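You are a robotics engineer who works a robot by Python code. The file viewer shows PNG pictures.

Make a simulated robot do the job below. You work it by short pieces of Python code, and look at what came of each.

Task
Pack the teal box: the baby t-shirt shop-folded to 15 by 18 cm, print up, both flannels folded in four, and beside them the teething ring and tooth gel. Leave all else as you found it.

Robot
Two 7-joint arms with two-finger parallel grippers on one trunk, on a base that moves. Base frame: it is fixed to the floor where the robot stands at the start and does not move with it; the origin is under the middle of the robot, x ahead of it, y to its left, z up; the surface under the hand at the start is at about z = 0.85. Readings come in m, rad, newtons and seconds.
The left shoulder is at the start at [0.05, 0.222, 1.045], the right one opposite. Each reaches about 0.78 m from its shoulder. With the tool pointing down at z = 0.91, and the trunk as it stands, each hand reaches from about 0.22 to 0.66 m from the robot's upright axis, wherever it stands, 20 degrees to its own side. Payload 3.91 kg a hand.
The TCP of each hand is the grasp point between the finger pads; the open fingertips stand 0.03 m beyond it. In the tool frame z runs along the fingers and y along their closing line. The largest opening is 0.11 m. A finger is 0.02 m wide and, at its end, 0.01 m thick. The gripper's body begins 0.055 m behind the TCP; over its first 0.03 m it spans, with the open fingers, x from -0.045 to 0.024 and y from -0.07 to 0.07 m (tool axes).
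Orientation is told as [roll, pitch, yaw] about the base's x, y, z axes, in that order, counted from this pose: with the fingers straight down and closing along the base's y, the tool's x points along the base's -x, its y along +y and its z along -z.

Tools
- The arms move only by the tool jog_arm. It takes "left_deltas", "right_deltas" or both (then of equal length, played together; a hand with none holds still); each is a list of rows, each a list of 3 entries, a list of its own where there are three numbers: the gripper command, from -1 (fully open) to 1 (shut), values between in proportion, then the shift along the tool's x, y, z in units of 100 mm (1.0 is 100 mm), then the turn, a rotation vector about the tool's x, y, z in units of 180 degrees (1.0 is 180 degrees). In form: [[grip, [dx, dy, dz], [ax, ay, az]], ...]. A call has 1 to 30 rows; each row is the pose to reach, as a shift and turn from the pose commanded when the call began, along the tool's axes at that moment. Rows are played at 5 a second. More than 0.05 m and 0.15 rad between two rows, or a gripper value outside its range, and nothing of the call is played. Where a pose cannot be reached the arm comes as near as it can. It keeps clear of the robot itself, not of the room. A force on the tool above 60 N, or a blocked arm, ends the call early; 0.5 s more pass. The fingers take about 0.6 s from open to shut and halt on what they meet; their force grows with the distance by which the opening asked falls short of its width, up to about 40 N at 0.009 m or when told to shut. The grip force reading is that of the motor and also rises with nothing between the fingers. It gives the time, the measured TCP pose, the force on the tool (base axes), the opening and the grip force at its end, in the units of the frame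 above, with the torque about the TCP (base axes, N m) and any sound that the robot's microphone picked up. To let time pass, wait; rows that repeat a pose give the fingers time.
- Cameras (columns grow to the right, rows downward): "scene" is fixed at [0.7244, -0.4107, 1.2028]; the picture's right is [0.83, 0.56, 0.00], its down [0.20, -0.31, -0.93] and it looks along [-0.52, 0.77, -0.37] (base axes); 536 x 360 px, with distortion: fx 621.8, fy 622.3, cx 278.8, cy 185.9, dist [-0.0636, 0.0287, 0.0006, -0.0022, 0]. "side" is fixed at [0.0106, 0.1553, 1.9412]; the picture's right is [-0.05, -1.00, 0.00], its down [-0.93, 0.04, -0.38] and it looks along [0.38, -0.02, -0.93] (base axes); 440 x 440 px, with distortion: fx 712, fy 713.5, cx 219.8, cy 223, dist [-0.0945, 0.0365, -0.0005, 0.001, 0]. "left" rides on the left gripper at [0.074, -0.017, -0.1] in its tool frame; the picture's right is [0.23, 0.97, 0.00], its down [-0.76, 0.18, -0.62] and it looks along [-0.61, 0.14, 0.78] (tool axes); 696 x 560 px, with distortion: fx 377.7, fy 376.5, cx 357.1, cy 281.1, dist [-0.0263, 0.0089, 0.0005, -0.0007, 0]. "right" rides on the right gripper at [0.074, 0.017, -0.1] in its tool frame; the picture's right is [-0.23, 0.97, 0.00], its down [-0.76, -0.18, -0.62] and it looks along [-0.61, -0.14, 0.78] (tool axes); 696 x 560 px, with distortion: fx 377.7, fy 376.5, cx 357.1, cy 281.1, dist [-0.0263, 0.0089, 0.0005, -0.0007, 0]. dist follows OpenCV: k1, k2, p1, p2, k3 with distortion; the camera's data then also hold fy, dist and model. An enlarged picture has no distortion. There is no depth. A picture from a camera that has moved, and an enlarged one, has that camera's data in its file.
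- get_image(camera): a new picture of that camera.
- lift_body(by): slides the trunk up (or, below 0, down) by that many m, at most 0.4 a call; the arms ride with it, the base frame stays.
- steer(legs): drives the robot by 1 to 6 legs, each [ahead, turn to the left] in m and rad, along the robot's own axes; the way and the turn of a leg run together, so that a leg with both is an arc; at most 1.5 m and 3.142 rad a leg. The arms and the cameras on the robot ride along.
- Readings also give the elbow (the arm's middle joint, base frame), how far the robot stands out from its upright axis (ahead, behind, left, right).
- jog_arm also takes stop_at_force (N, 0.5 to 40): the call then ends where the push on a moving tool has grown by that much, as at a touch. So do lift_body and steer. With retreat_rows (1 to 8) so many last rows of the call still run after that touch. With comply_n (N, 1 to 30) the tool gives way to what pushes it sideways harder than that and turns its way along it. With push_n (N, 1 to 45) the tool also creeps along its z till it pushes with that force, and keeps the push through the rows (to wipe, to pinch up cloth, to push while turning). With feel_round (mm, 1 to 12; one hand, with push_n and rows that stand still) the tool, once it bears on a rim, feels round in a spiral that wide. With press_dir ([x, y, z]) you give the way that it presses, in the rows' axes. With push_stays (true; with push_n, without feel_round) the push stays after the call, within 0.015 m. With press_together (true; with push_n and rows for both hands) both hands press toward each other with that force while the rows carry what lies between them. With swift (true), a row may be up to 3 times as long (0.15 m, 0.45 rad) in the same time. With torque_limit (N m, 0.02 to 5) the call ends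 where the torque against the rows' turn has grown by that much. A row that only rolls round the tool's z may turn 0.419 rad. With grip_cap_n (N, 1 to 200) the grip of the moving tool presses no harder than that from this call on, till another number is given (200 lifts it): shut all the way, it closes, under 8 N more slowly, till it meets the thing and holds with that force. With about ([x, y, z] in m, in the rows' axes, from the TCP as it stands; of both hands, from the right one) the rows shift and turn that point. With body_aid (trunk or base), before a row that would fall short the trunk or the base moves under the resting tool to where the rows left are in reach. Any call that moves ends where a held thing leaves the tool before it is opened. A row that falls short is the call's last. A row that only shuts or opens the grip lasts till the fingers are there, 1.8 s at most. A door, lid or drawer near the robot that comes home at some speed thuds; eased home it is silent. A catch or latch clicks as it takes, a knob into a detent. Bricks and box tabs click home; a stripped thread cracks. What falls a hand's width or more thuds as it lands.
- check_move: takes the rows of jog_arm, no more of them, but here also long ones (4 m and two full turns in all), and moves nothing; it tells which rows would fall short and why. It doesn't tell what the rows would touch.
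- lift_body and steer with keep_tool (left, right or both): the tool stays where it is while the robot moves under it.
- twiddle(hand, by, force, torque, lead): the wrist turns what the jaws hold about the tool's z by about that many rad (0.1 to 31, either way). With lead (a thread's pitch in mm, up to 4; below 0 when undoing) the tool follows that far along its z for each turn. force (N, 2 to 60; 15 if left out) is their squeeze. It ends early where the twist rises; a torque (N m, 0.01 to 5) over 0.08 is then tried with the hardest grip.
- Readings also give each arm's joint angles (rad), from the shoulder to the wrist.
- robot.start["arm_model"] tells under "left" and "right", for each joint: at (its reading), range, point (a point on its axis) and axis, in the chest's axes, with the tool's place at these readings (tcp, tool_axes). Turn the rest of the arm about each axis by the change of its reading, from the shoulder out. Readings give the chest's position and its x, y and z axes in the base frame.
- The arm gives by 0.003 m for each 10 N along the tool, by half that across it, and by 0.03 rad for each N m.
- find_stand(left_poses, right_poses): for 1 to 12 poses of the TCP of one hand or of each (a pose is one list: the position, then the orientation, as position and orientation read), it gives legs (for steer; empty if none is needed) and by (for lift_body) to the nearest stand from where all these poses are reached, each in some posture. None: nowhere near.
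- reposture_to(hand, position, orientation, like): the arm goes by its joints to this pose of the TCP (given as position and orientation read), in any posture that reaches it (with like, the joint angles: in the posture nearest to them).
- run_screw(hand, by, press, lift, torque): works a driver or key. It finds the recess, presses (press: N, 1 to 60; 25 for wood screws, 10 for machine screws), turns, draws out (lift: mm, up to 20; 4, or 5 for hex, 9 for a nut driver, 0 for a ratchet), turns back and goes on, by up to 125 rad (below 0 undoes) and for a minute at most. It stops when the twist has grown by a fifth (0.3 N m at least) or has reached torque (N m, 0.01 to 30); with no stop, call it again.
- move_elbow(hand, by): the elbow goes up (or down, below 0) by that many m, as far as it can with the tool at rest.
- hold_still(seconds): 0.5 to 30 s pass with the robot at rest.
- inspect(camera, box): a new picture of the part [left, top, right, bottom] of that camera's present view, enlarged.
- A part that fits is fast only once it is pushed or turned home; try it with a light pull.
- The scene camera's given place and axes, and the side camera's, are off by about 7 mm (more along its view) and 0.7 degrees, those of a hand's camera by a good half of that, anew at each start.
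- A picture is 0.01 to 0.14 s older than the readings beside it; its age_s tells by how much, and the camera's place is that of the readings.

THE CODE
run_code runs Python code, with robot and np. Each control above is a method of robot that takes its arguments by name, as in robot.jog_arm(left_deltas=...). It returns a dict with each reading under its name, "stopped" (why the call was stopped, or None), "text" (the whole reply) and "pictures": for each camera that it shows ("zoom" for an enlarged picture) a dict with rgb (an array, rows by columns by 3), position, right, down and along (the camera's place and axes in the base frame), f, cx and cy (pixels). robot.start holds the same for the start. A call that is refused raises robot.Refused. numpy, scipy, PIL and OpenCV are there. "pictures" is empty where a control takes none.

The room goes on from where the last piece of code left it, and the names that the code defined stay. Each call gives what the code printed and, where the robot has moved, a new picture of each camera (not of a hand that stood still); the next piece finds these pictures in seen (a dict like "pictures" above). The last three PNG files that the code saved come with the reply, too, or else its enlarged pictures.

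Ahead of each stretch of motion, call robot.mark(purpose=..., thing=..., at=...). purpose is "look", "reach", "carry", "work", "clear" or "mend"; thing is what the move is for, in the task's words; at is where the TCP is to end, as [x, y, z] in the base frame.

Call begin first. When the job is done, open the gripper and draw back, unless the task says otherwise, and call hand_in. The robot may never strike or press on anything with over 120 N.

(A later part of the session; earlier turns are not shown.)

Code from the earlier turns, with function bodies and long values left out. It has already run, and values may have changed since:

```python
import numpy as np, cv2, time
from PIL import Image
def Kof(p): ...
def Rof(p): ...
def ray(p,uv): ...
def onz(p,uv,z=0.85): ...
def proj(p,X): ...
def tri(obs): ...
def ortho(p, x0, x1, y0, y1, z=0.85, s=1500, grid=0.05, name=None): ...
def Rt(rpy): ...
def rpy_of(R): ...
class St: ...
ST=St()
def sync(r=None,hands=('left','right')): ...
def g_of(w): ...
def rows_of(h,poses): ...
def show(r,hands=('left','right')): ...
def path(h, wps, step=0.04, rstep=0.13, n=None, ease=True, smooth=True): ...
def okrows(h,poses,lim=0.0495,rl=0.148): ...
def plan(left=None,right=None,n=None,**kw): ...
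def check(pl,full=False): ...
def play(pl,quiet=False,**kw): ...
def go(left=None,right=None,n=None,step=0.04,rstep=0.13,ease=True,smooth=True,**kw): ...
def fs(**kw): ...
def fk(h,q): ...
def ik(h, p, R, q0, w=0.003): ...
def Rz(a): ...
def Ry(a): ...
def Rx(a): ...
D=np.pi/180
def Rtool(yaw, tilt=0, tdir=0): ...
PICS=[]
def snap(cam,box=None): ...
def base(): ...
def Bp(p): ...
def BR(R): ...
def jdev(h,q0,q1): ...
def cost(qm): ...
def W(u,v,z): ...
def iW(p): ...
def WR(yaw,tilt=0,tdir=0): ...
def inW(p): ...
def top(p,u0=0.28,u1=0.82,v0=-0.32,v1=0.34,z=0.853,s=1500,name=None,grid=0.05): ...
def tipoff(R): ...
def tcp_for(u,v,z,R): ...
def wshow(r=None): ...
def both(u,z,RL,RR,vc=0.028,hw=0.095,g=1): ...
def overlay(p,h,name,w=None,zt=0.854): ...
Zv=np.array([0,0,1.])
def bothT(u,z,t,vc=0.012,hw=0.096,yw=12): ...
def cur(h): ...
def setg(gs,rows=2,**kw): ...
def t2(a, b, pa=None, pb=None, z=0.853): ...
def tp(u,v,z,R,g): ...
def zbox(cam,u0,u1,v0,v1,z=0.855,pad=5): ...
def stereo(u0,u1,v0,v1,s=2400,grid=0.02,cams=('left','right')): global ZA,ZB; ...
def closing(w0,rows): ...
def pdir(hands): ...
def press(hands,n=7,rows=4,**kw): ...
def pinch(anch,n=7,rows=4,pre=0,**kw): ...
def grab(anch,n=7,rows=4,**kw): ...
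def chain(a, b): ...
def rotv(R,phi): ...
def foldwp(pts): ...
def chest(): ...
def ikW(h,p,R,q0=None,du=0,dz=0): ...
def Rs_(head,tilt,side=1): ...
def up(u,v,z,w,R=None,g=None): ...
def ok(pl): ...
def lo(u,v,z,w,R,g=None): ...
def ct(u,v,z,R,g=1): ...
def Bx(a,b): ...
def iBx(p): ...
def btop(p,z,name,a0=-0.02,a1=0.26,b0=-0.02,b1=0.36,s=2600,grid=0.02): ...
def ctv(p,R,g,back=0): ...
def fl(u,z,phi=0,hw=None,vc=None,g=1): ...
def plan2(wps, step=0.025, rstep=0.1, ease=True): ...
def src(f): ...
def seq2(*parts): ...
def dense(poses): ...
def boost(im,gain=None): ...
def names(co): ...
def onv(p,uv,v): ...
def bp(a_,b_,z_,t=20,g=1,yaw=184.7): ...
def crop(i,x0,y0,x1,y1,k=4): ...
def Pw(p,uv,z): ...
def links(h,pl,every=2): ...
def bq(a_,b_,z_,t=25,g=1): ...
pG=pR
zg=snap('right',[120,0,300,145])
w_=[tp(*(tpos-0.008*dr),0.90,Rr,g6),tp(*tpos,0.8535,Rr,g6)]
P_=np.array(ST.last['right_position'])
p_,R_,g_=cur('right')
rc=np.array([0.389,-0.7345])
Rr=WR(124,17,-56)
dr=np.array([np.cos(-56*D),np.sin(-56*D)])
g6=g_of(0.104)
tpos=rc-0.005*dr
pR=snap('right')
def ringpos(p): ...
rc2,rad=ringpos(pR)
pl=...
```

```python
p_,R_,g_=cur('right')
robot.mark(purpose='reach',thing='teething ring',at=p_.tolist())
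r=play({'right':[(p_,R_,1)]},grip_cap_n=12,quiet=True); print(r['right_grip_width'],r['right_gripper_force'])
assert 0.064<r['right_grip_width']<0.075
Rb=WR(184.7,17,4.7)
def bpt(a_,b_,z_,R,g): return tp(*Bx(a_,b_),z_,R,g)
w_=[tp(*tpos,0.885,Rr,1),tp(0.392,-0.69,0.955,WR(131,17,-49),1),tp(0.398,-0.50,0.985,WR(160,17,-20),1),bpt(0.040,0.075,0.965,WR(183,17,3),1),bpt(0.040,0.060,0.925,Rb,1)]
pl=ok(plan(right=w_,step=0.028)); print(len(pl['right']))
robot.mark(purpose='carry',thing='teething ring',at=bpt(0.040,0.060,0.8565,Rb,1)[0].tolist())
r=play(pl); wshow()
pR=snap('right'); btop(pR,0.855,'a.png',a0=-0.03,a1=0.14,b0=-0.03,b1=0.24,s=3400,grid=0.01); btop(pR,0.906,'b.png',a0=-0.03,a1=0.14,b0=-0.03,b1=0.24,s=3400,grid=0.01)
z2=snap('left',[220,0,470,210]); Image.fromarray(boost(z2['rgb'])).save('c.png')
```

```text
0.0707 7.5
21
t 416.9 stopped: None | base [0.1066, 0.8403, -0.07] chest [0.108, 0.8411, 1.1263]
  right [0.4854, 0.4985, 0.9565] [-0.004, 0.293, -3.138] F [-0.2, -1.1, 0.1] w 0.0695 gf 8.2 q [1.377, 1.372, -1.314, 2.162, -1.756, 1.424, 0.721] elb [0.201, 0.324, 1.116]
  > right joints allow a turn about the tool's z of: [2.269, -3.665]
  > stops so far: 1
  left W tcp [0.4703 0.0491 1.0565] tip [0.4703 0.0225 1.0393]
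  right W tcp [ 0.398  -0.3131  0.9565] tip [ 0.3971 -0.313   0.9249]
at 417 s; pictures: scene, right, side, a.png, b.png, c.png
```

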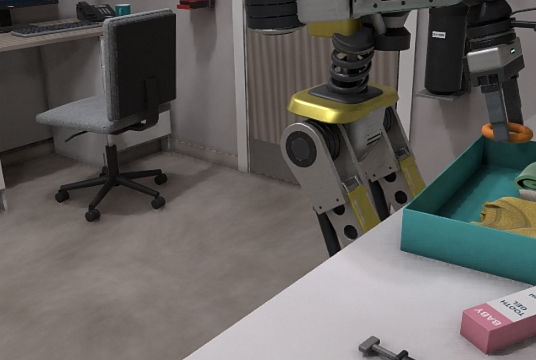

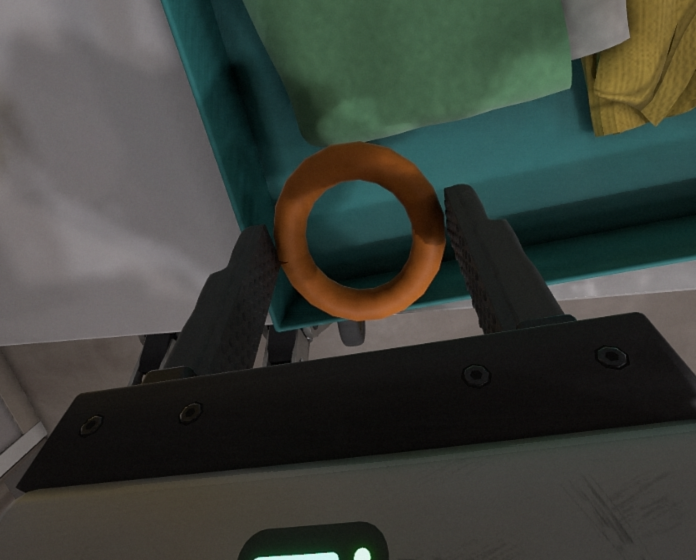

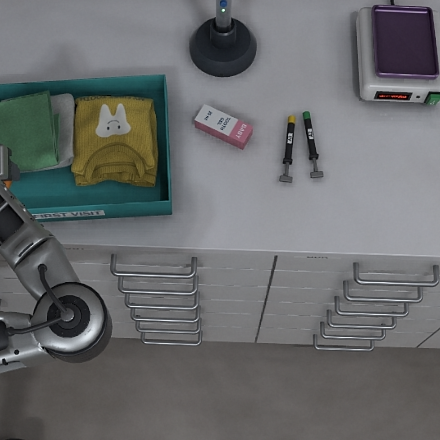

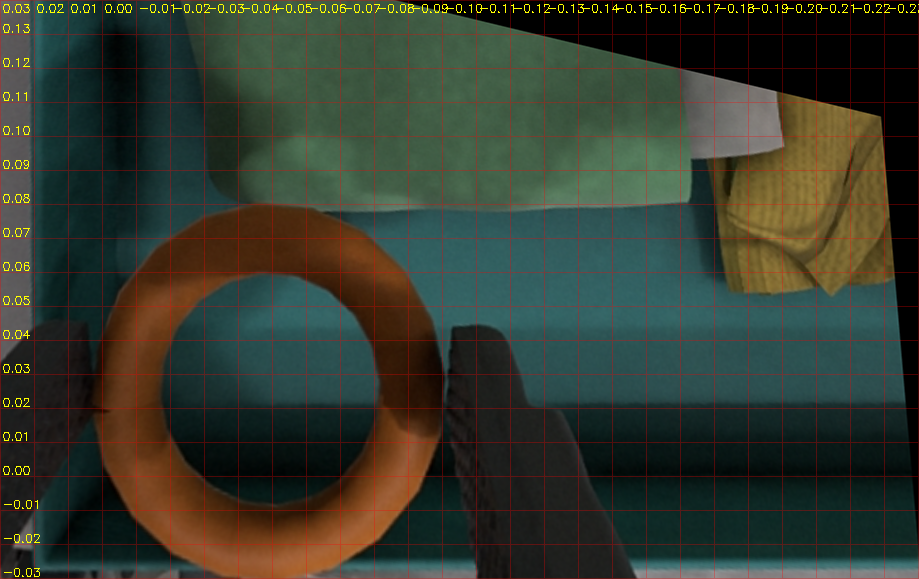

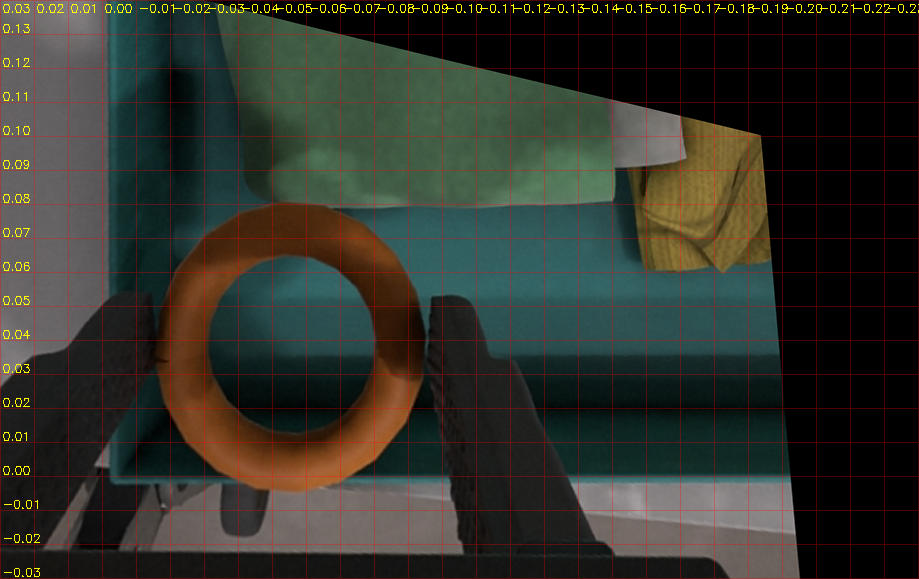

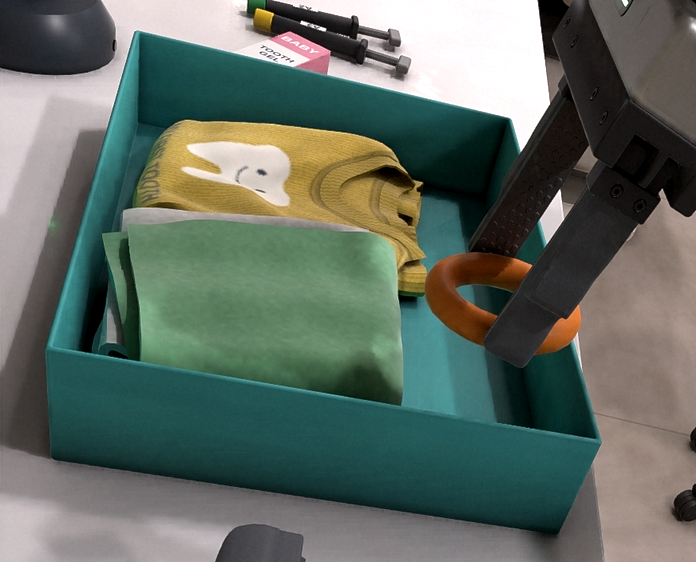

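```python
pl=ok(plan(right=[bpt(0.0365,0.066,0.908,Rb,1),bpt(0.036,0.066,0.872,Rb,1)],step=0.012,ease=False))
r=play(pl,quiet=True); print(r['right_contact_force'])
pl=ok(plan(right=[bpt(0.036,0.066,0.8545,Rb,1)],step=0.005,ease=False))
r=play(pl,stop_at_force=5); wshow()
z2=snap('left',[320,60,470,200]); Image.fromarray(boost(z2['rgb'])).save('c.png')
```

```text
[0.1, -1.0, 0.1]
  sync right err 0.0023
t 419.9 stopped: stopped in row 4 (right hand): the force on the tool changed by as much as was asked; the commanded pose now lies on the row's line, as far along as the tool got | base [0.1066, 0.8404, -0.07] chest [0.1078, 0.8412, 1.1263]
  right [0.4814, 0.4917, 0.8883] [-0.004, 0.293, -3.138] F [-0.3, -2.1, 0.9] w 0.0695 gf 8.0 q [1.222, 1.388, -1.398, 2.147, -1.911, 1.237, 0.733] elb [0.194, 0.323, 1.104]
  > right joints allow a turn about the tool's z of: [2.269, -3.665]
  > stops so far: 1
  > stopped in row 4 (right hand): the force on the tool changed by as much as was asked; the commanded pose now lies on the row's line, as far along as the tool got
  left W tcp [0.47   0.0491 1.0566] tip [0.47   0.0225 1.0394]
  right W tcp [ 0.3945 -0.3201  0.8883] tip [ 0.3936 -0.3201  0.8567]
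at 420 s; pictures: scene, right, side, c.png
```

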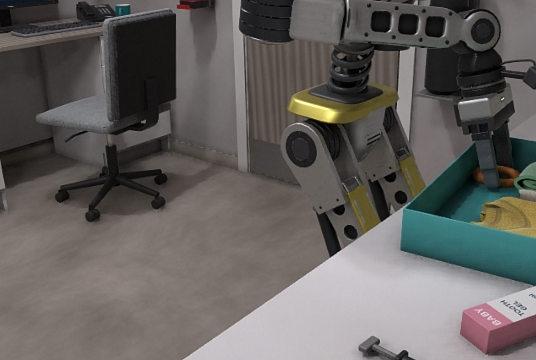

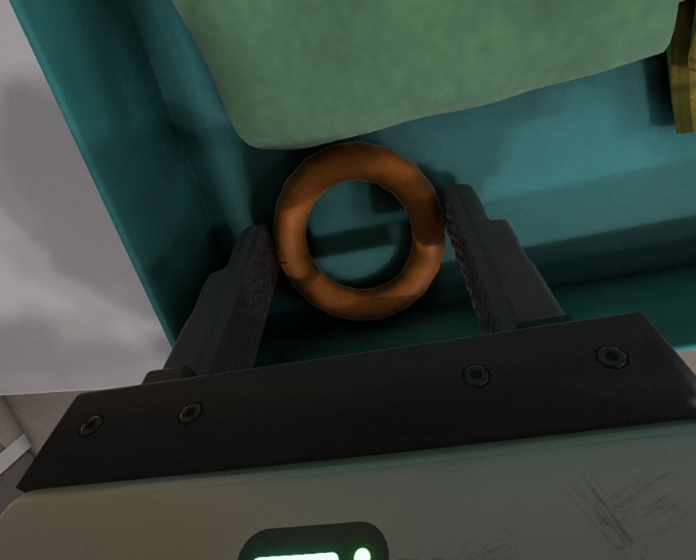

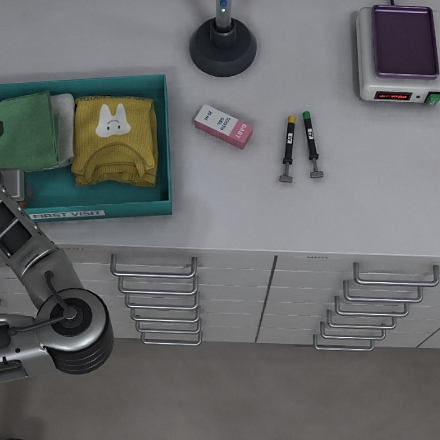

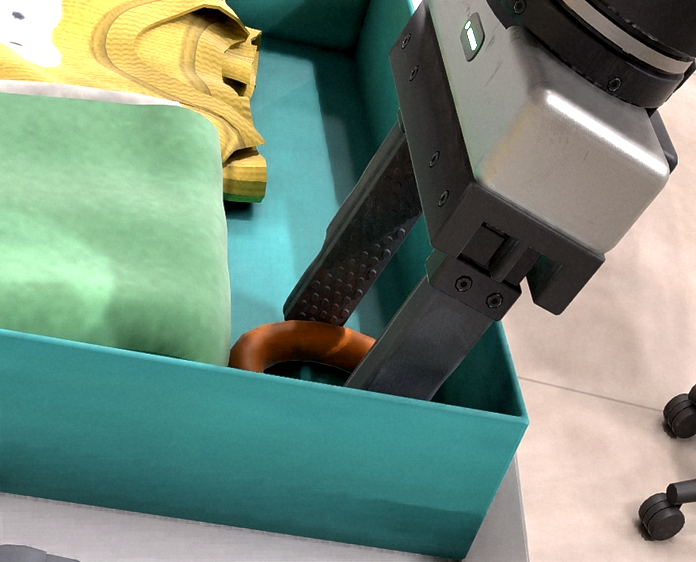

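```python
B1=iW(onz(zg,np.array((241,508.)),0.851)); B2=iW(onz(zg,np.array((629,231.)),0.851)); print(B1,B2,np.linalg.norm(B1-B2))
for h_ in (0.024,0.027,0.03,0.033):
    T=[iW(onz(zg,np.array(uv,float),0.851+h_)) for uv in ((161,486),(584,181),(47,302))]
    print(h_,(T[0]-B1)[:2].round(4),(T[1]-B2)[:2].round(4),'len',np.linalg.norm(T[0]-T[1]).round(4),'wid',np.linalg.norm(T[0]-T[2]).round(4),[t_.round(4) for t_ in T])
ax_=(B1-B2)/np.linalg.norm(B1-B2); hg=np.degrees(np.arctan2(ax_[1],ax_[0])); print('axis',hg)
nrm=np.array([ax_[1],-ax_[0],0]); gc=(B1+B2)/2+0.0175*nrm; print('centre',gc)
for t_ in (22,26,30,34):
    R_=WR(180+hg-90,t_,hg-90); print(t_,ikW('right',ct(gc[0],gc[1],0.861,R_)[0],R_,q0=np.array([1.3,1.3,-1.3,0.8,-1.7,1.1,0.3])))
```

```text
[ 0.5482 -0.6287  0.851 ] [ 0.5056 -0.7128  0.851 ] 0.09424829644383115
0.024 [0.0011 0.0006] [0.0005 0.0003] len 0.0948 wid 0.036 [array([ 0.5493, -0.6281,  0.875 ]), array([ 0.5061, -0.7125,  0.875 ]), array([ 0.5813, -0.6445,  0.875 ])]
0.027 [-0.0007  0.    ] [-0.0009  0.0007] len 0.0937 wid 0.0355 [array([ 0.5474, -0.6287,  0.878 ]), array([ 0.5047, -0.7121,  0.878 ]), array([ 0.5791, -0.6449,  0.878 ])]
0.03 [-0.0026 -0.0006] [-0.0022  0.0011] len 0.0926 wid 0.0351 [array([ 0.5456, -0.6293,  0.881 ]), array([ 0.5034, -0.7117,  0.881 ]), array([ 0.5768, -0.6453,  0.881 ])]
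0.033 [-0.0045 -0.0011] [-0.0036  0.0015] len 0.0915 wid 0.0347 [array([ 0.5437, -0.6298,  0.884 ]), array([ 0.502 , -0.7113,  0.884 ]), array([ 0.5746, -0.6457,  0.884 ])]
axis 63.139718141997044
centre [ 0.5425 -0.6786  0.851 ]
22 (array([ 1.39,  0.85, -1.26,  0.15, -1.66,  1.08, -0.27]), np.float64(0.0089), array([ 0.26, -0.43,  1.09]))
26 (array([ 1.34,  0.92, -1.26,  0.29, -1.65,  1.03, -0.2 ]), np.float64(0.0005), array([ 0.24, -0.45,  1.09]))
30 (array([ 1.27,  1.06, -1.27,  0.56, -1.65,  0.94, -0.05]), np.float64(0.0001), array([ 0.2 , -0.47,  1.08]))
34 (array([ 1.22,  1.14, -1.28,  0.71, -1.66,  0.85,  0.04]), np.float64(0.0), array([ 0.18, -0.48,  1.08]))
at 420 s; pictures: none, as the robot has not moved
```

```python
sync(hands=('right',)); p_,R_,g_=cur('right'); g7=g_of(0.08)
robot.mark(purpose='clear',thing='teething ring',at=(p_+0.07*Zv).tolist())
r=play({'right':[(p_+0.0005*Zv,R_,g7),(p_+0.001*Zv,R_,g7),(p_+0.002*Zv,R_,g7),(p_+0.009*Zv,R_,g7),(p_+0.024*Zv,R_,g7),(p_+0.046*Zv,R_,g7),(p_+0.07*Zv,R_,g7)]},quiet=True)
print(r['stopped'],r['right_grip_width'])
gc=np.array([0.5427,-0.6787]); dg=np.array([np.cos((hg-90)*D),np.sin((hg-90)*D)]); Rgl=WR(90+hg,28,hg-90); gt=gc+0.005*dg
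w_=[ct(0.42,-0.39,0.975,WR(178,19,-2),-0.7),ct(0.50,-0.60,0.965,WR(160,26,-20),-1),ct(*(gt-0.008*dg),0.91,Rgl,-1)]
pl=ok(plan(right=w_,step=0.028)); print(len(pl['right']))
robot.mark(purpose='reach',thing='tooth gel',at=ct(*gt,0.863,Rgl)[0].tolist())
r=play(pl); wshow()
pR=snap('right'); overlay(pR,'right','a.png',zt=0.877); top(pR,0.48,0.62,-0.77,-0.58,s=4500,name='b.png',grid=0.01,z=0.877)
```

```text
None 0.0794
17
t 426.0 stopped: None | base [0.1066, 0.8404, -0.07] chest [0.1078, 0.8412, 1.1274]
  right [0.5887, 0.1325, 0.9367] [0.002, 0.485, 2.604] F [1.0, -1.0, 0.4] w 0.1097 gf 0.1 q [1.37, 1.068, -1.197, 0.565, -1.765, 1.108, -0.056] elb [0.284, 0.354, 1.103]
  > right joints allow a turn about the tool's z of: [2.967, -2.967]
  > stops so far: 1
  left W tcp [0.4701 0.0491 1.0568] tip [0.4701 0.0225 1.0396]
  right W tcp [ 0.5284 -0.6703  0.9367] tip [ 0.533  -0.6726  0.9055]
at 426 s; pictures: scene, right, side, a.png, b.png
```

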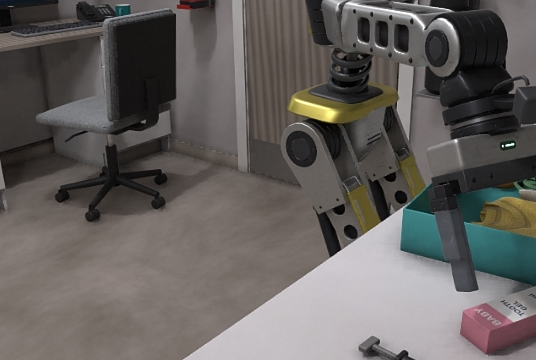

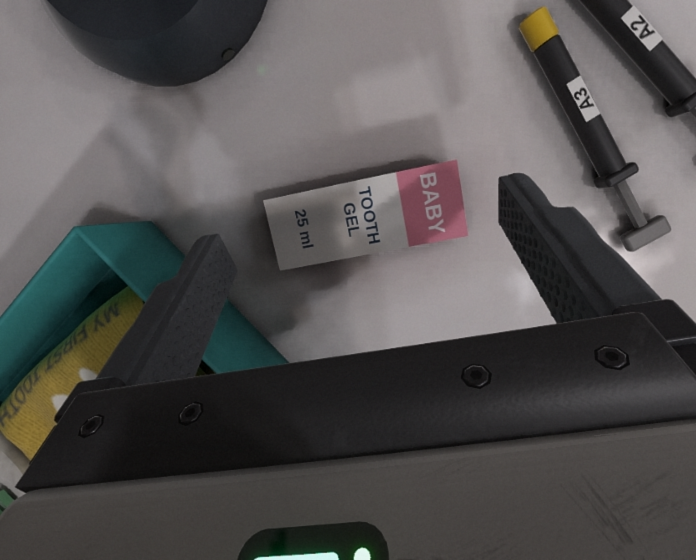

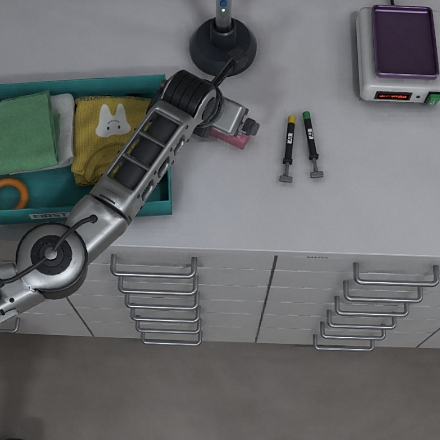

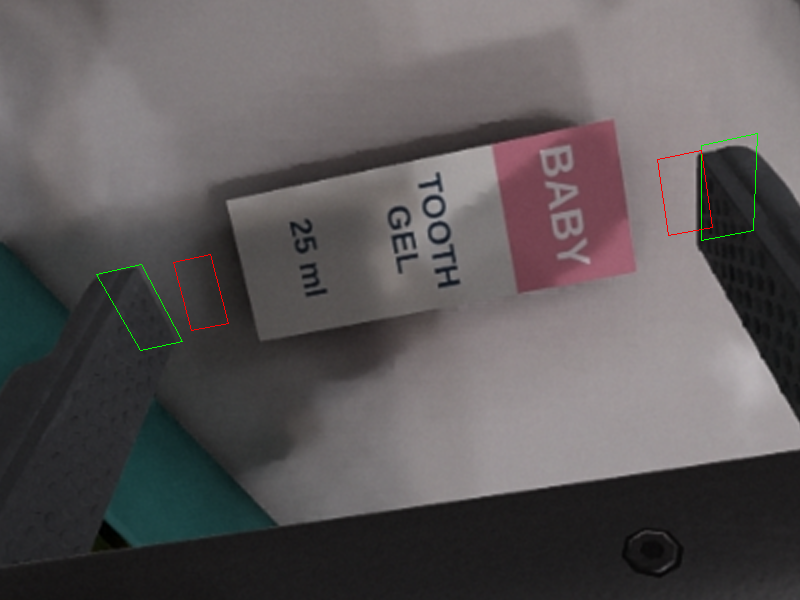

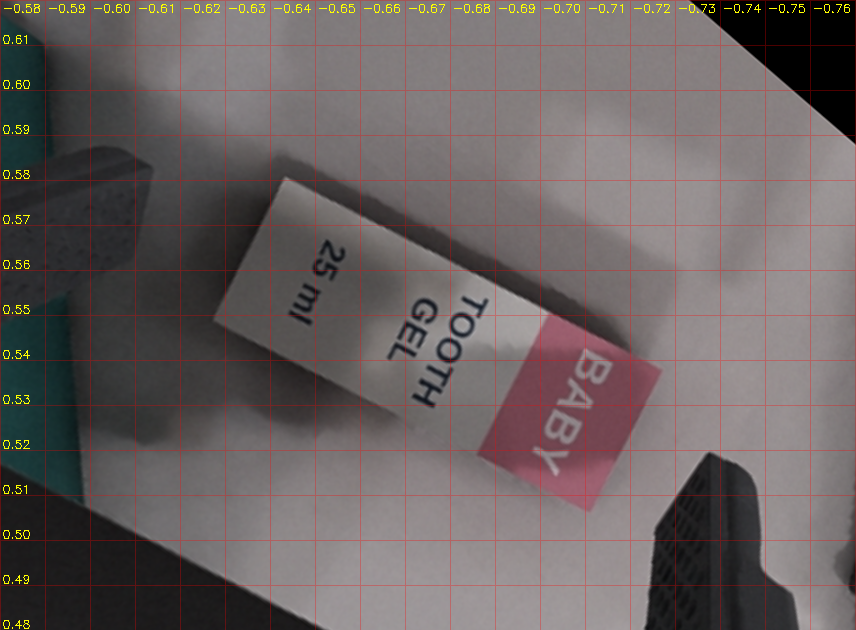

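```python
gc=np.array([0.5432,-0.6778]); gt=gc+0.005*dg
pl=ok(plan(right=[ct(*(gt-0.002*dg),0.885,Rgl,-1),ct(*gt,0.8625,Rgl,-1)],step=0.007))
r=play(pl,stop_at_force=6); wshow()
assert r['stopped'] is None
p_,R_,g_=cur('right')
r=play({'right':[(p_,R_,1)]},grip_cap_n=7,quiet=True); print('grip',r['right_grip_width'],r['right_gripper_force'])
assert 0.088<r['right_grip_width']<0.098
Rb2=WR(184.7,23,4.7)
def bct(a_,b_,z_,R,g): return ct(*Bx(a_,b_),z_,R,g)
w_=[ct(*(gt-0.002*dg),0.895,Rgl,1),ct(0.52,-0.645,0.955,WR(157,28,-23),1),ct(0.44,-0.51,0.975,WR(174,26,-6),1),bct(0.038,0.17,0.955,Rb2,1),bct(0.036,0.165,0.93,Rb2,1)]
pl=ok(plan(right=w_,step=0.024)); print(len(pl['right']))
robot.mark(purpose='carry',thing='tooth gel',at=bct(0.036,0.165,0.866,Rb2,1)[0].tolist())
r=play(pl); wshow()
pR=snap('right'); btop(pR,0.858,'a.png',a0=-0.03,a1=0.12,b0=0.02,b1=0.29,s=3400,grid=0.01); btop(pR,0.944,'b.png',a0=-0.03,a1=0.12,b0=0.02,b1=0.29,s=3400,grid=0.01)
z2=snap('left',[300,10,470,200]); Image.fromarray(boost(z2['rgb'])).save('c.png')
```

```text
t 428.4 stopped: None | base [0.1066, 0.8403, -0.07] chest [0.108, 0.8412, 1.1274]
  right [0.5961, 0.1295, 0.8892] [0.003, 0.487, 2.604] F [0.8, -1.6, 1.8] w 0.1097 gf 0.1 q [1.307, 0.944, -1.171, 0.337, -1.712, 1.005, -0.183] elb [0.312, 0.3739, 1.086]
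  > right joints allow a turn about the tool's z of: [3.142, -2.793]
  > stops so far: 1
  left W tcp [0.4702 0.0491 1.0567] tip [0.4702 0.0225 1.0395]
  right W tcp [ 0.536  -0.6727  0.8892] tip [ 0.5406 -0.6751  0.858 ]
grip 0.0935 7.9
18
t 434.0 stopped: None | base [0.1066, 0.8403, -0.07] chest [0.1078, 0.8412, 1.1263]
  right [0.4702, 0.3935, 0.9577] [0.004, 0.403, -3.131] F [-0.2, -1.6, 0.7] w 0.0935 gf 7.4 q [1.304, 1.663, -1.299, 2.056, -1.682, 1.185, 0.346] elb [0.117, 0.319, 1.134]
  > right joints allow a turn about the tool's z of: [2.618, -3.316]
  > stops so far: 1
  left W tcp [0.47   0.0491 1.0569] tip [0.47   0.0225 1.0397]
  right W tcp [ 0.3907 -0.4189  0.9577] tip [ 0.3933 -0.4188  0.9262]
at 434 s; pictures: scene, right, side, a.png, b.png, c.png
```

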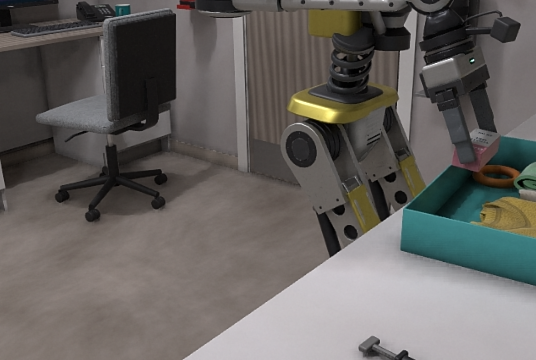

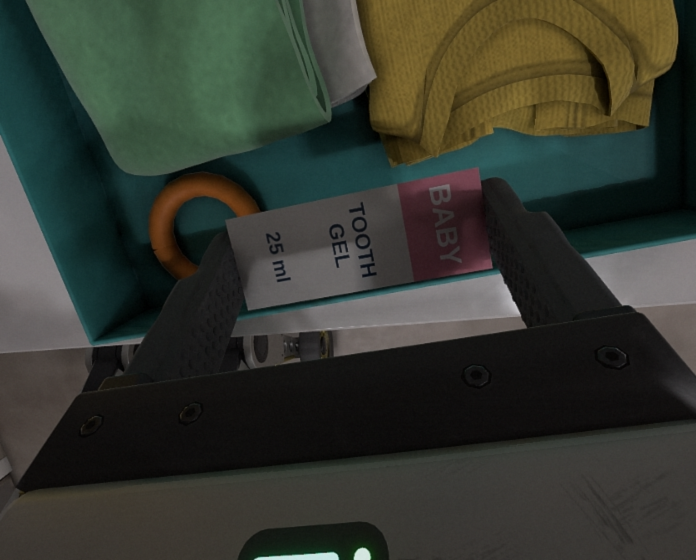

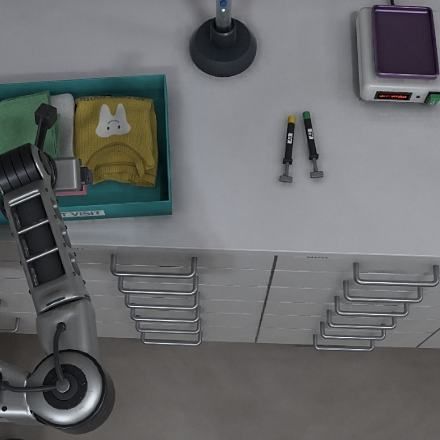

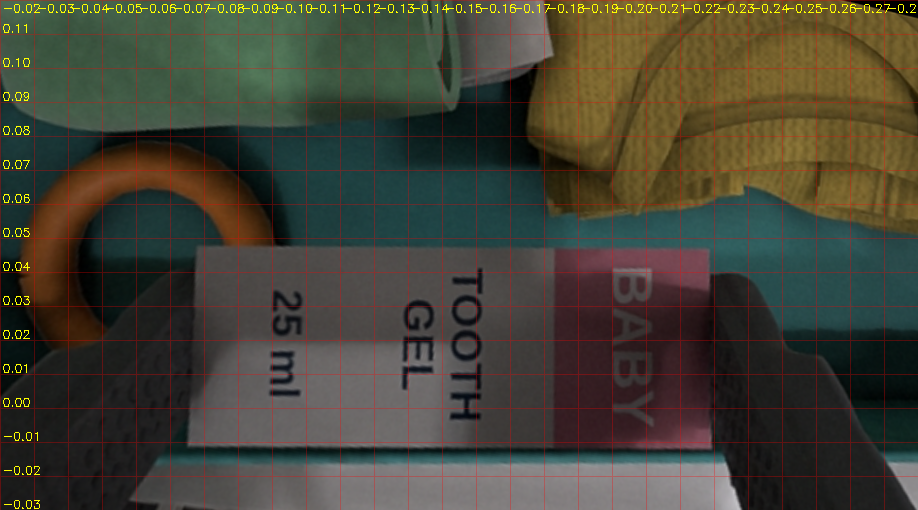

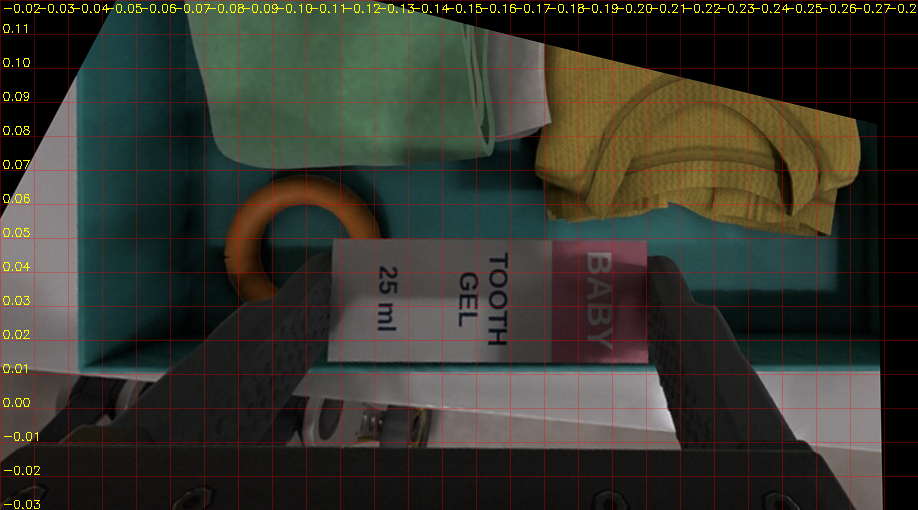

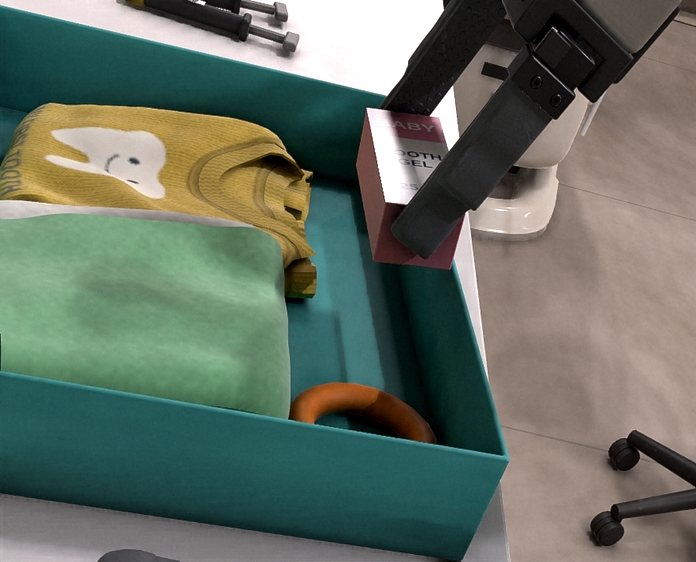

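```python
pl=ok(plan(right=[bct(0.0362,0.167,0.882,Rb2,1)],step=0.012,ease=False))
r=play(pl,quiet=True); print(r['right_contact_force'],r['stopped'])
pl=ok(plan(right=[bct(0.0362,0.167,0.8655,Rb2,1)],step=0.004,ease=False))
r=play(pl,stop_at_force=5); wshow()
z2=snap('left',[320,30,470,200]); Image.fromarray(boost(z2['rgb'])).save('c.png')
```

```text
[0.4, -1.0, 0.9] None
t 436.6 stopped: None | base [0.1065, 0.8403, -0.07] chest [0.1076, 0.8413, 1.1264]
  right [0.4703, 0.3918, 0.8951] [0.003, 0.403, -3.131] F [-0.3, -1.2, 3.6] w 0.0935 gf 7.4 q [1.183, 1.642, -1.401, 2.03, -1.796, 0.986, 0.382] elb [0.123, 0.318, 1.13]
  > right joints allow a turn about the tool's z of: [2.618, -3.316]
  > stops so far: 1
  left W tcp [0.4698 0.0491 1.0569] tip [0.4698 0.0226 1.0397]
  right W tcp [ 0.3909 -0.4206  0.8951] tip [ 0.3935 -0.4205  0.8636]
at 437 s; pictures: scene, right, side, c.png
```

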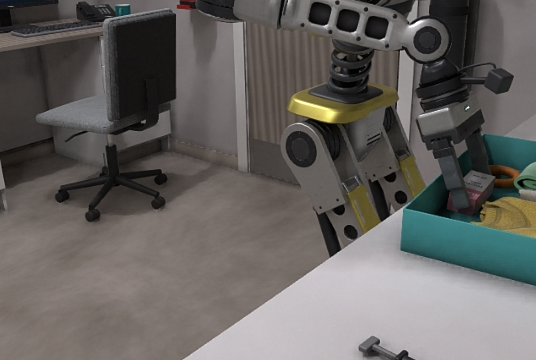

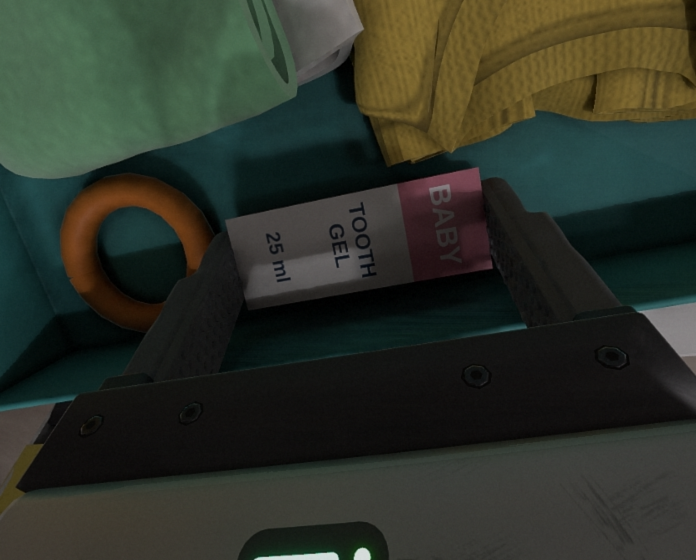

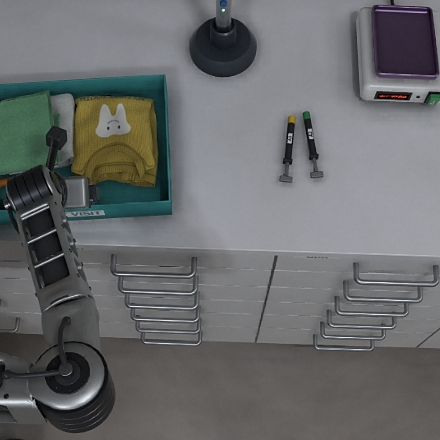

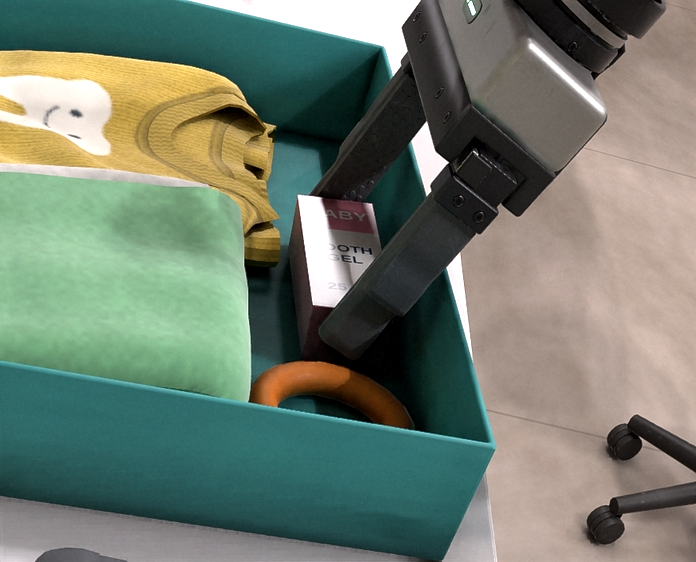

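```python
sync(hands=('right',)); p_,R_,g_=cur('right'); g8=g_of(0.103)
Rk=WR(184.7,24,4.7); wl=bct(0.075,0.18,1.09,Rk,-1)
a_={'right':[(p_+dz*Zv,R_,g8) for dz in (0.0005,0.001,0.002,0.008,0.022,0.042,0.066)]}
pl=ok(chain(a_,dict(right=[bct(0.05,0.17,1.0,Rk,-1),wl],step=0.03,ease=False)))
robot.mark(purpose='clear',thing='tooth gel',at=wl[0].tolist())
r=play(pl); wshow()
pF=snap('right'); btop(pF,0.87,'a.png')
zs=snap('side',[0,60,185,245]); Image.fromarray(zs['rgb']).save('b.png')
zL=snap('left',[220,0,470,210]); Image.fromarray(boost(zL['rgb'])).save('c.png')
```

```text
t 439.9 stopped: None | base [0.1066, 0.8404, -0.07] chest [0.108, 0.8411, 1.1263]
  right [0.5093, 0.3779, 1.1155] [-0.002, 0.412, -3.133] F [1.5, -1.7, 0.9] w 0.1085 gf 0.1 q [1.616, 1.395, -1.065, 1.733, -1.58, 1.716, 0.257] elb [0.193, 0.322, 1.139]
  > right joints allow a turn about the tool's z of: [2.618, -3.142]
  > stops so far: 1
  left W tcp [0.4702 0.0491 1.0565] tip [0.4702 0.0225 1.0393]
  right W tcp [ 0.4308 -0.4315  1.1155] tip [ 0.4337 -0.4312  1.084 ]
at 440 s; pictures: scene, right, side, a.png, b.png, c.png
```

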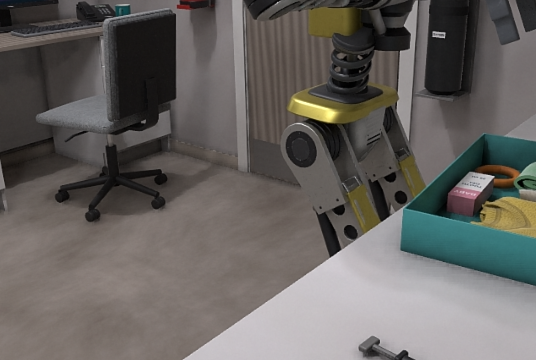

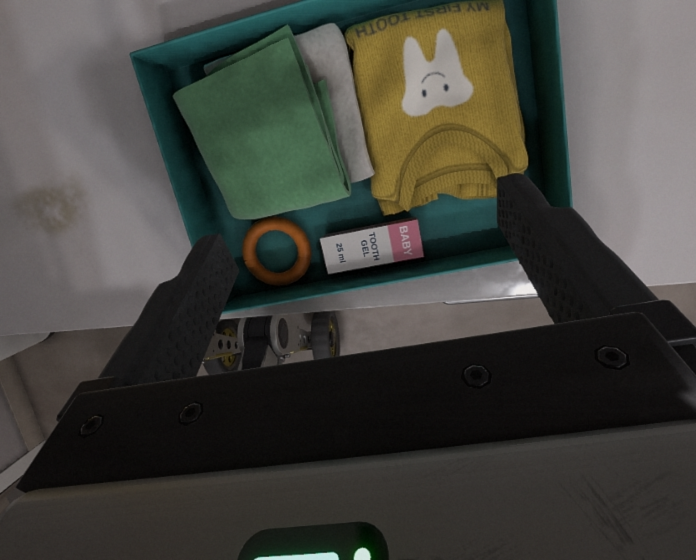

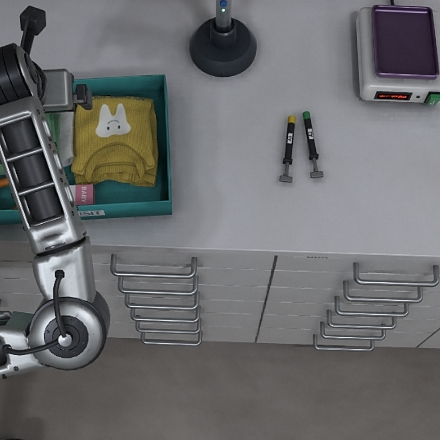

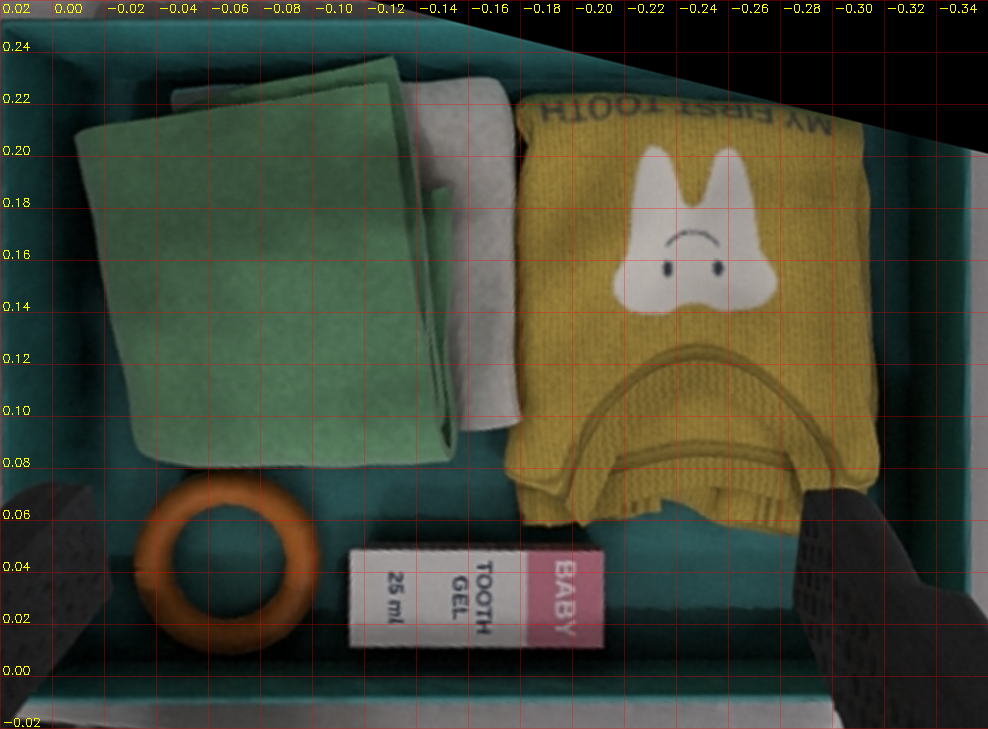

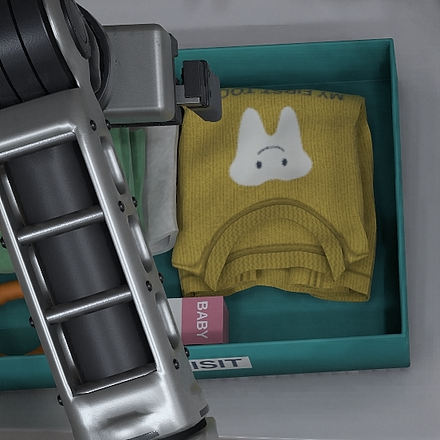

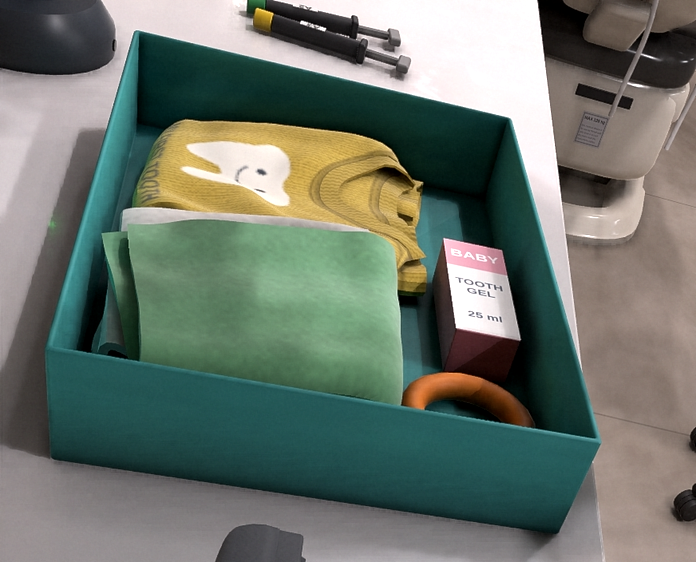

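```python
sw0=W(0.62,0.297,0.90); sw1=W(0.655,0.265,0.90)
tiles=[]
for i,p_ in enumerate(PICS):
    uv=proj(p_,sw0 if i<173 else sw1); H_,W_=p_['rgb'].shape[:2]
    if 5<uv[0]<W_-5 and 5<uv[1]<H_-5 and p_['cam'] in('left','right') and np.linalg.norm(np.array(p_['position'])-sw0)<0.65:
        k=p_['f']/378; h2=int(30*k); x0=int(uv[0])-h2; y0=int(uv[1])-h2
        im=cv2.copyMakeBorder(p_['rgb'],200,200,200,200,cv2.BORDER_CONSTANT)[y0+200:y0+200+2*h2,x0+200:x0+200+2*h2]
        im=boost(cv2.resize(im,(240,240),interpolation=cv2.INTER_CUBIC)).copy(); cv2.putText(im,str(i),(4,18),0,0.6,(255,255,0),2)
        tiles.append((i,x0,y0,2*h2/240,im))
print([(t[0],t[1],t[2],round(t[3],3)) for t in tiles])
ims=[t[4] for t in tiles]
while len(ims)%6: ims.append(np.zeros_like(ims[0]))
Image.fromarray(np.vstack([np.hstack(ims[k:k+6]) for k in range(0,len(ims),6)])).save('a.png')
zf=snap('right',[165,10,385,230]); Image.fromarray(boost(zf['rgb'])).save('b.png')
```

```text
[(19, 216, 14, 0.242), (24, 167, 17, 0.242), (26, 167, 17, 0.242), (27, 1, 24, 0.308), (49, 173, 2, 0.242), (50, -19, 6, 0.317), (53, 44, 265, 0.242), (57, 44, 264, 0.242), (169, 45, 461, 0.242), (171, 45, 461, 0.242), (175, 464, 49, 0.242), (176, 15, 144, 0.675), (181, 43, 143, 0.675), (183, 499, 309, 0.65), (185, 369, 371, 0.717), (186, 159, 272, 0.242), (187, 438, 135, 0.242), (188, 499, 309, 0.65)]
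at 440 s; pictures: a.png, b.png
```

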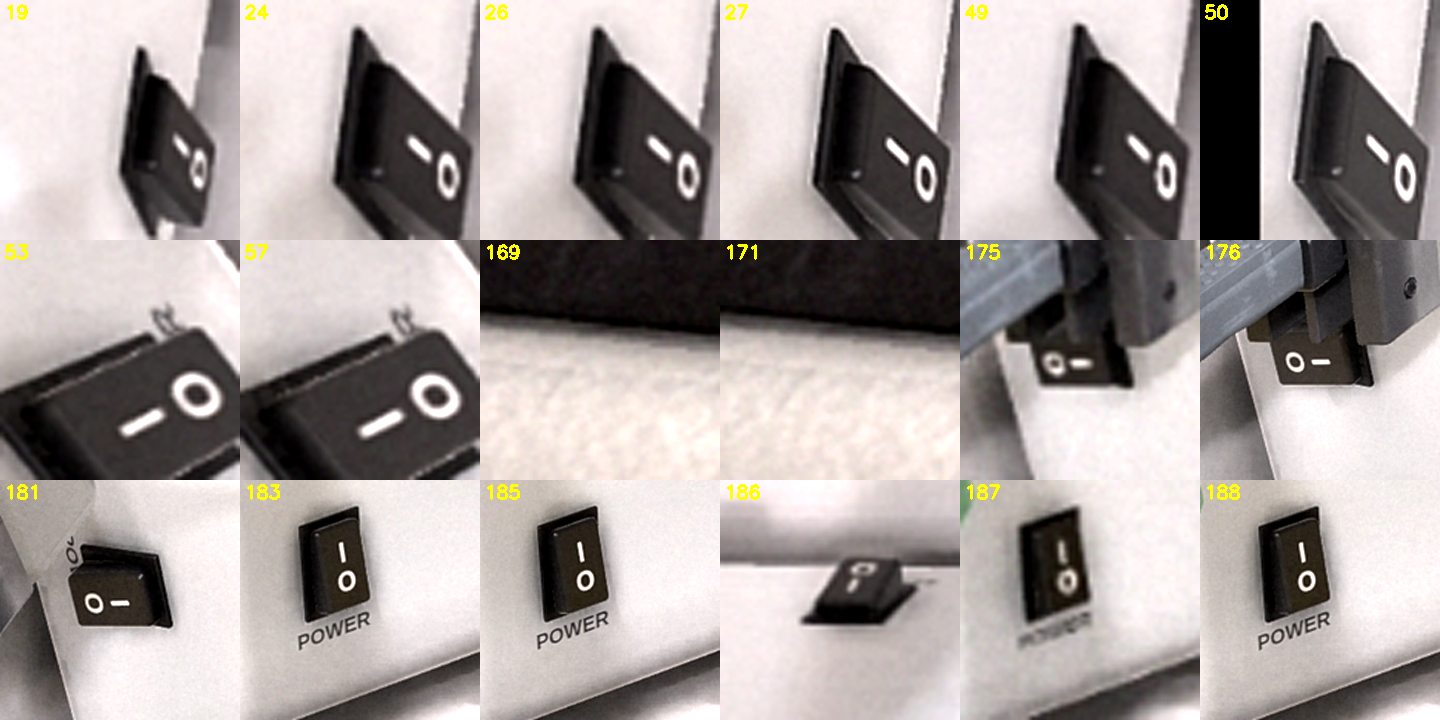

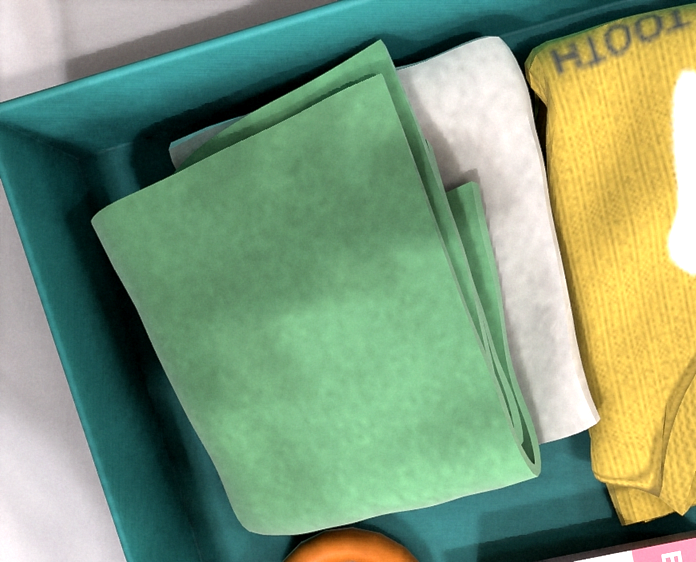

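```python
TT={t[0]:t for t in tiles}
def ob(i,x,y): t=TT[i]; return (PICS[i],np.array([t[1]+(x+0.5)*t[3]-0.5,t[2]+(y+0.5)*t[3]-0.5]))
Xb,e=tri([ob(19,199,169),ob(24,208,175),ob(49,207,177),ob(53,197,155)]); print('before',iW(Xb).round(4),e)
Xa,e=tri([ob(181,94,123),ob(183,107,101),ob(186,143,89),ob(175,95,123)]); print('after',iW(Xa).round(4),e)
print('shift',(iW(Xa)-iW(Xb)).round(4),np.linalg.norm(Xa-Xb))
# side face direction from the bottom edge
print('128',[Pw(PICS[128],uv,0.858) for uv in ((5,280),(85,283))], '186',[Pw(PICS[186],uv,0.858) for uv in ((62,292),(225,293))])
for nm,uf,ul in (('top far right',(381,75),(128,224)),('2nd far right',(383,40),(103,233)),('top far left',(93,218),(139,356))):
    X,e=tri([(zf,np.array(uf,float)),(zL,np.array(ul,float))]); print(nm,iBx(X).round(3),e)
for nm,uv in (('3rd',(428,141)),('4th',(476,182)),('fold right',(539,470)),('fold left',(246,528))): print(nm,[iBx(onz(zf,np.array(uv,float),z_)).round(3) for z_ in (0.878,0.89)])
```

```text
before [0.6085 0.2757 0.9208] [0.0005, 0.0004, 0.0005, 0.0013]
after [0.6445 0.2437 0.9165] [0.0015, 0.0022, 0.0025, 0.0016]
shift [ 0.0361 -0.032  -0.0043] 0.0484293293364809
128 [array([0.645, 0.302, 0.858]), array([0.586, 0.294, 0.858])] 186 [array([0.838, 0.303, 0.858]), array([0.618, 0.257, 0.858])]
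top far right [0.221 0.133 0.891] [0.0013, 0.0013]
2nd far right [0.234 0.134 0.883] [0.0011, 0.0011]
top far left [0.203 0.022 0.892] [0.0015, 0.0015]
3rd [array([0.201, 0.141, 0.878]), array([0.198, 0.143, 0.89 ])]
4th [array([0.185, 0.154, 0.878]), array([0.182, 0.156, 0.89 ])]
fold right [array([0.085, 0.155, 0.878]), array([0.085, 0.157, 0.89 ])]
fold left [array([0.087, 0.038, 0.878]), array([0.087, 0.043, 0.89 ])]
at 440 s; pictures: none, as the robot has not moved
```

```python
Rp=WR(230,68,50)
w_=[ct(0.53,0.075,1.05,WR(160,66,-20),1),ct(0.60,0.165,1.0,WR(218,68,38),1),ct(0.628,0.215,0.975,Rp,1)]
pl=plan(left=w_,step=0.03,rstep=0.13); print(len(pl['left'])); ok(pl); links('left',pl,3)
check(plan(left=w_+[ct(0.62,0.295,0.975,Rp,1)],step=0.03,rstep=0.13))
print(ikW('left',ct(0.62,0.295,0.975,Rp)[0],Rp))
```

```text
22
0 elbow [0.251 0.438 1.133] wrist [0.454 0.235 1.107] 0.0
3 elbow [0.234 0.449 1.171] wrist [0.409 0.226 1.117] 0.0
6 elbow [0.229 0.422 1.25 ] wrist [0.368 0.202 1.127] 0.0
9 elbow [0.234 0.362 1.31 ] wrist [0.344 0.159 1.137] 0.0
12 elbow [0.252 0.296 1.328] wrist [0.345 0.106 1.132] 0.0
15 elbow [0.28  0.247 1.308] wrist [0.381 0.063 1.109] 0.0
18 elbow [0.306 0.218 1.271] wrist [0.435 0.04  1.084] 0.0
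21 elbow [0.325 0.216 1.228] wrist [0.497 0.059 1.057] 0.0
check(25 rows): every row is in reach
(array([ 1.51,  0.54, -1.71,  1.49,  0.39, -1.74, -1.31]), np.float64(0.0001), array([0.31, 0.36, 1.11]))
at 440 s; pictures: scene, side
```

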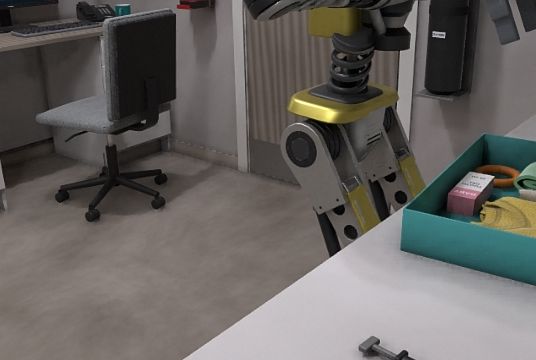

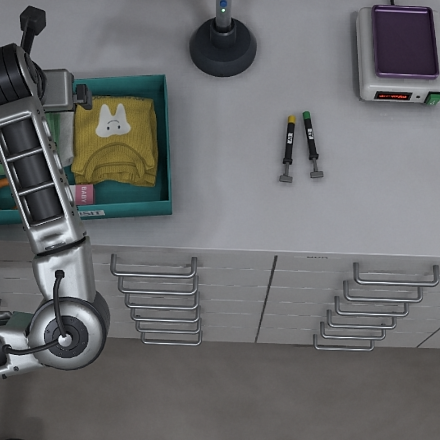

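```python
robot.mark(purpose='mend',thing='the bumped device on the counter',at=w_[-1][0].tolist())
r=play(pl,grip_cap_n=200); wshow()
pD=snap('left'); zD=snap('left',[200,20,560,310]); Image.fromarray(boost(zD['rgb'])).save('a.png')
print(proj(zD,Xa))
```

```text
t 444.8 stopped: None | base [0.1066, 0.8404, -0.07] chest [0.1078, 0.8411, 1.1255]
  left [0.7349, 0.9858, 0.9862] [-0.019, 1.185, -2.361] F [-3.4, 0.5, -0.9] w 0.0 gf 30.5 q [1.822, 0.154, -2.224, 1.314, 0.906, -1.599, -1.025] elb [0.464, 1.07, 1.188]
  > left joints allow a turn about the tool's z of: [2.094, -5.236]
  > stops so far: 1
  left W tcp [0.6103 0.1916 0.9862] tip [0.6256 0.2101 0.9656]
  right W tcp [ 0.4306 -0.4315  1.1151] tip [ 0.4335 -0.4312  1.0836]
[249.0157 424.3367]
at 445 s; pictures: scene, left, side, a.png
```

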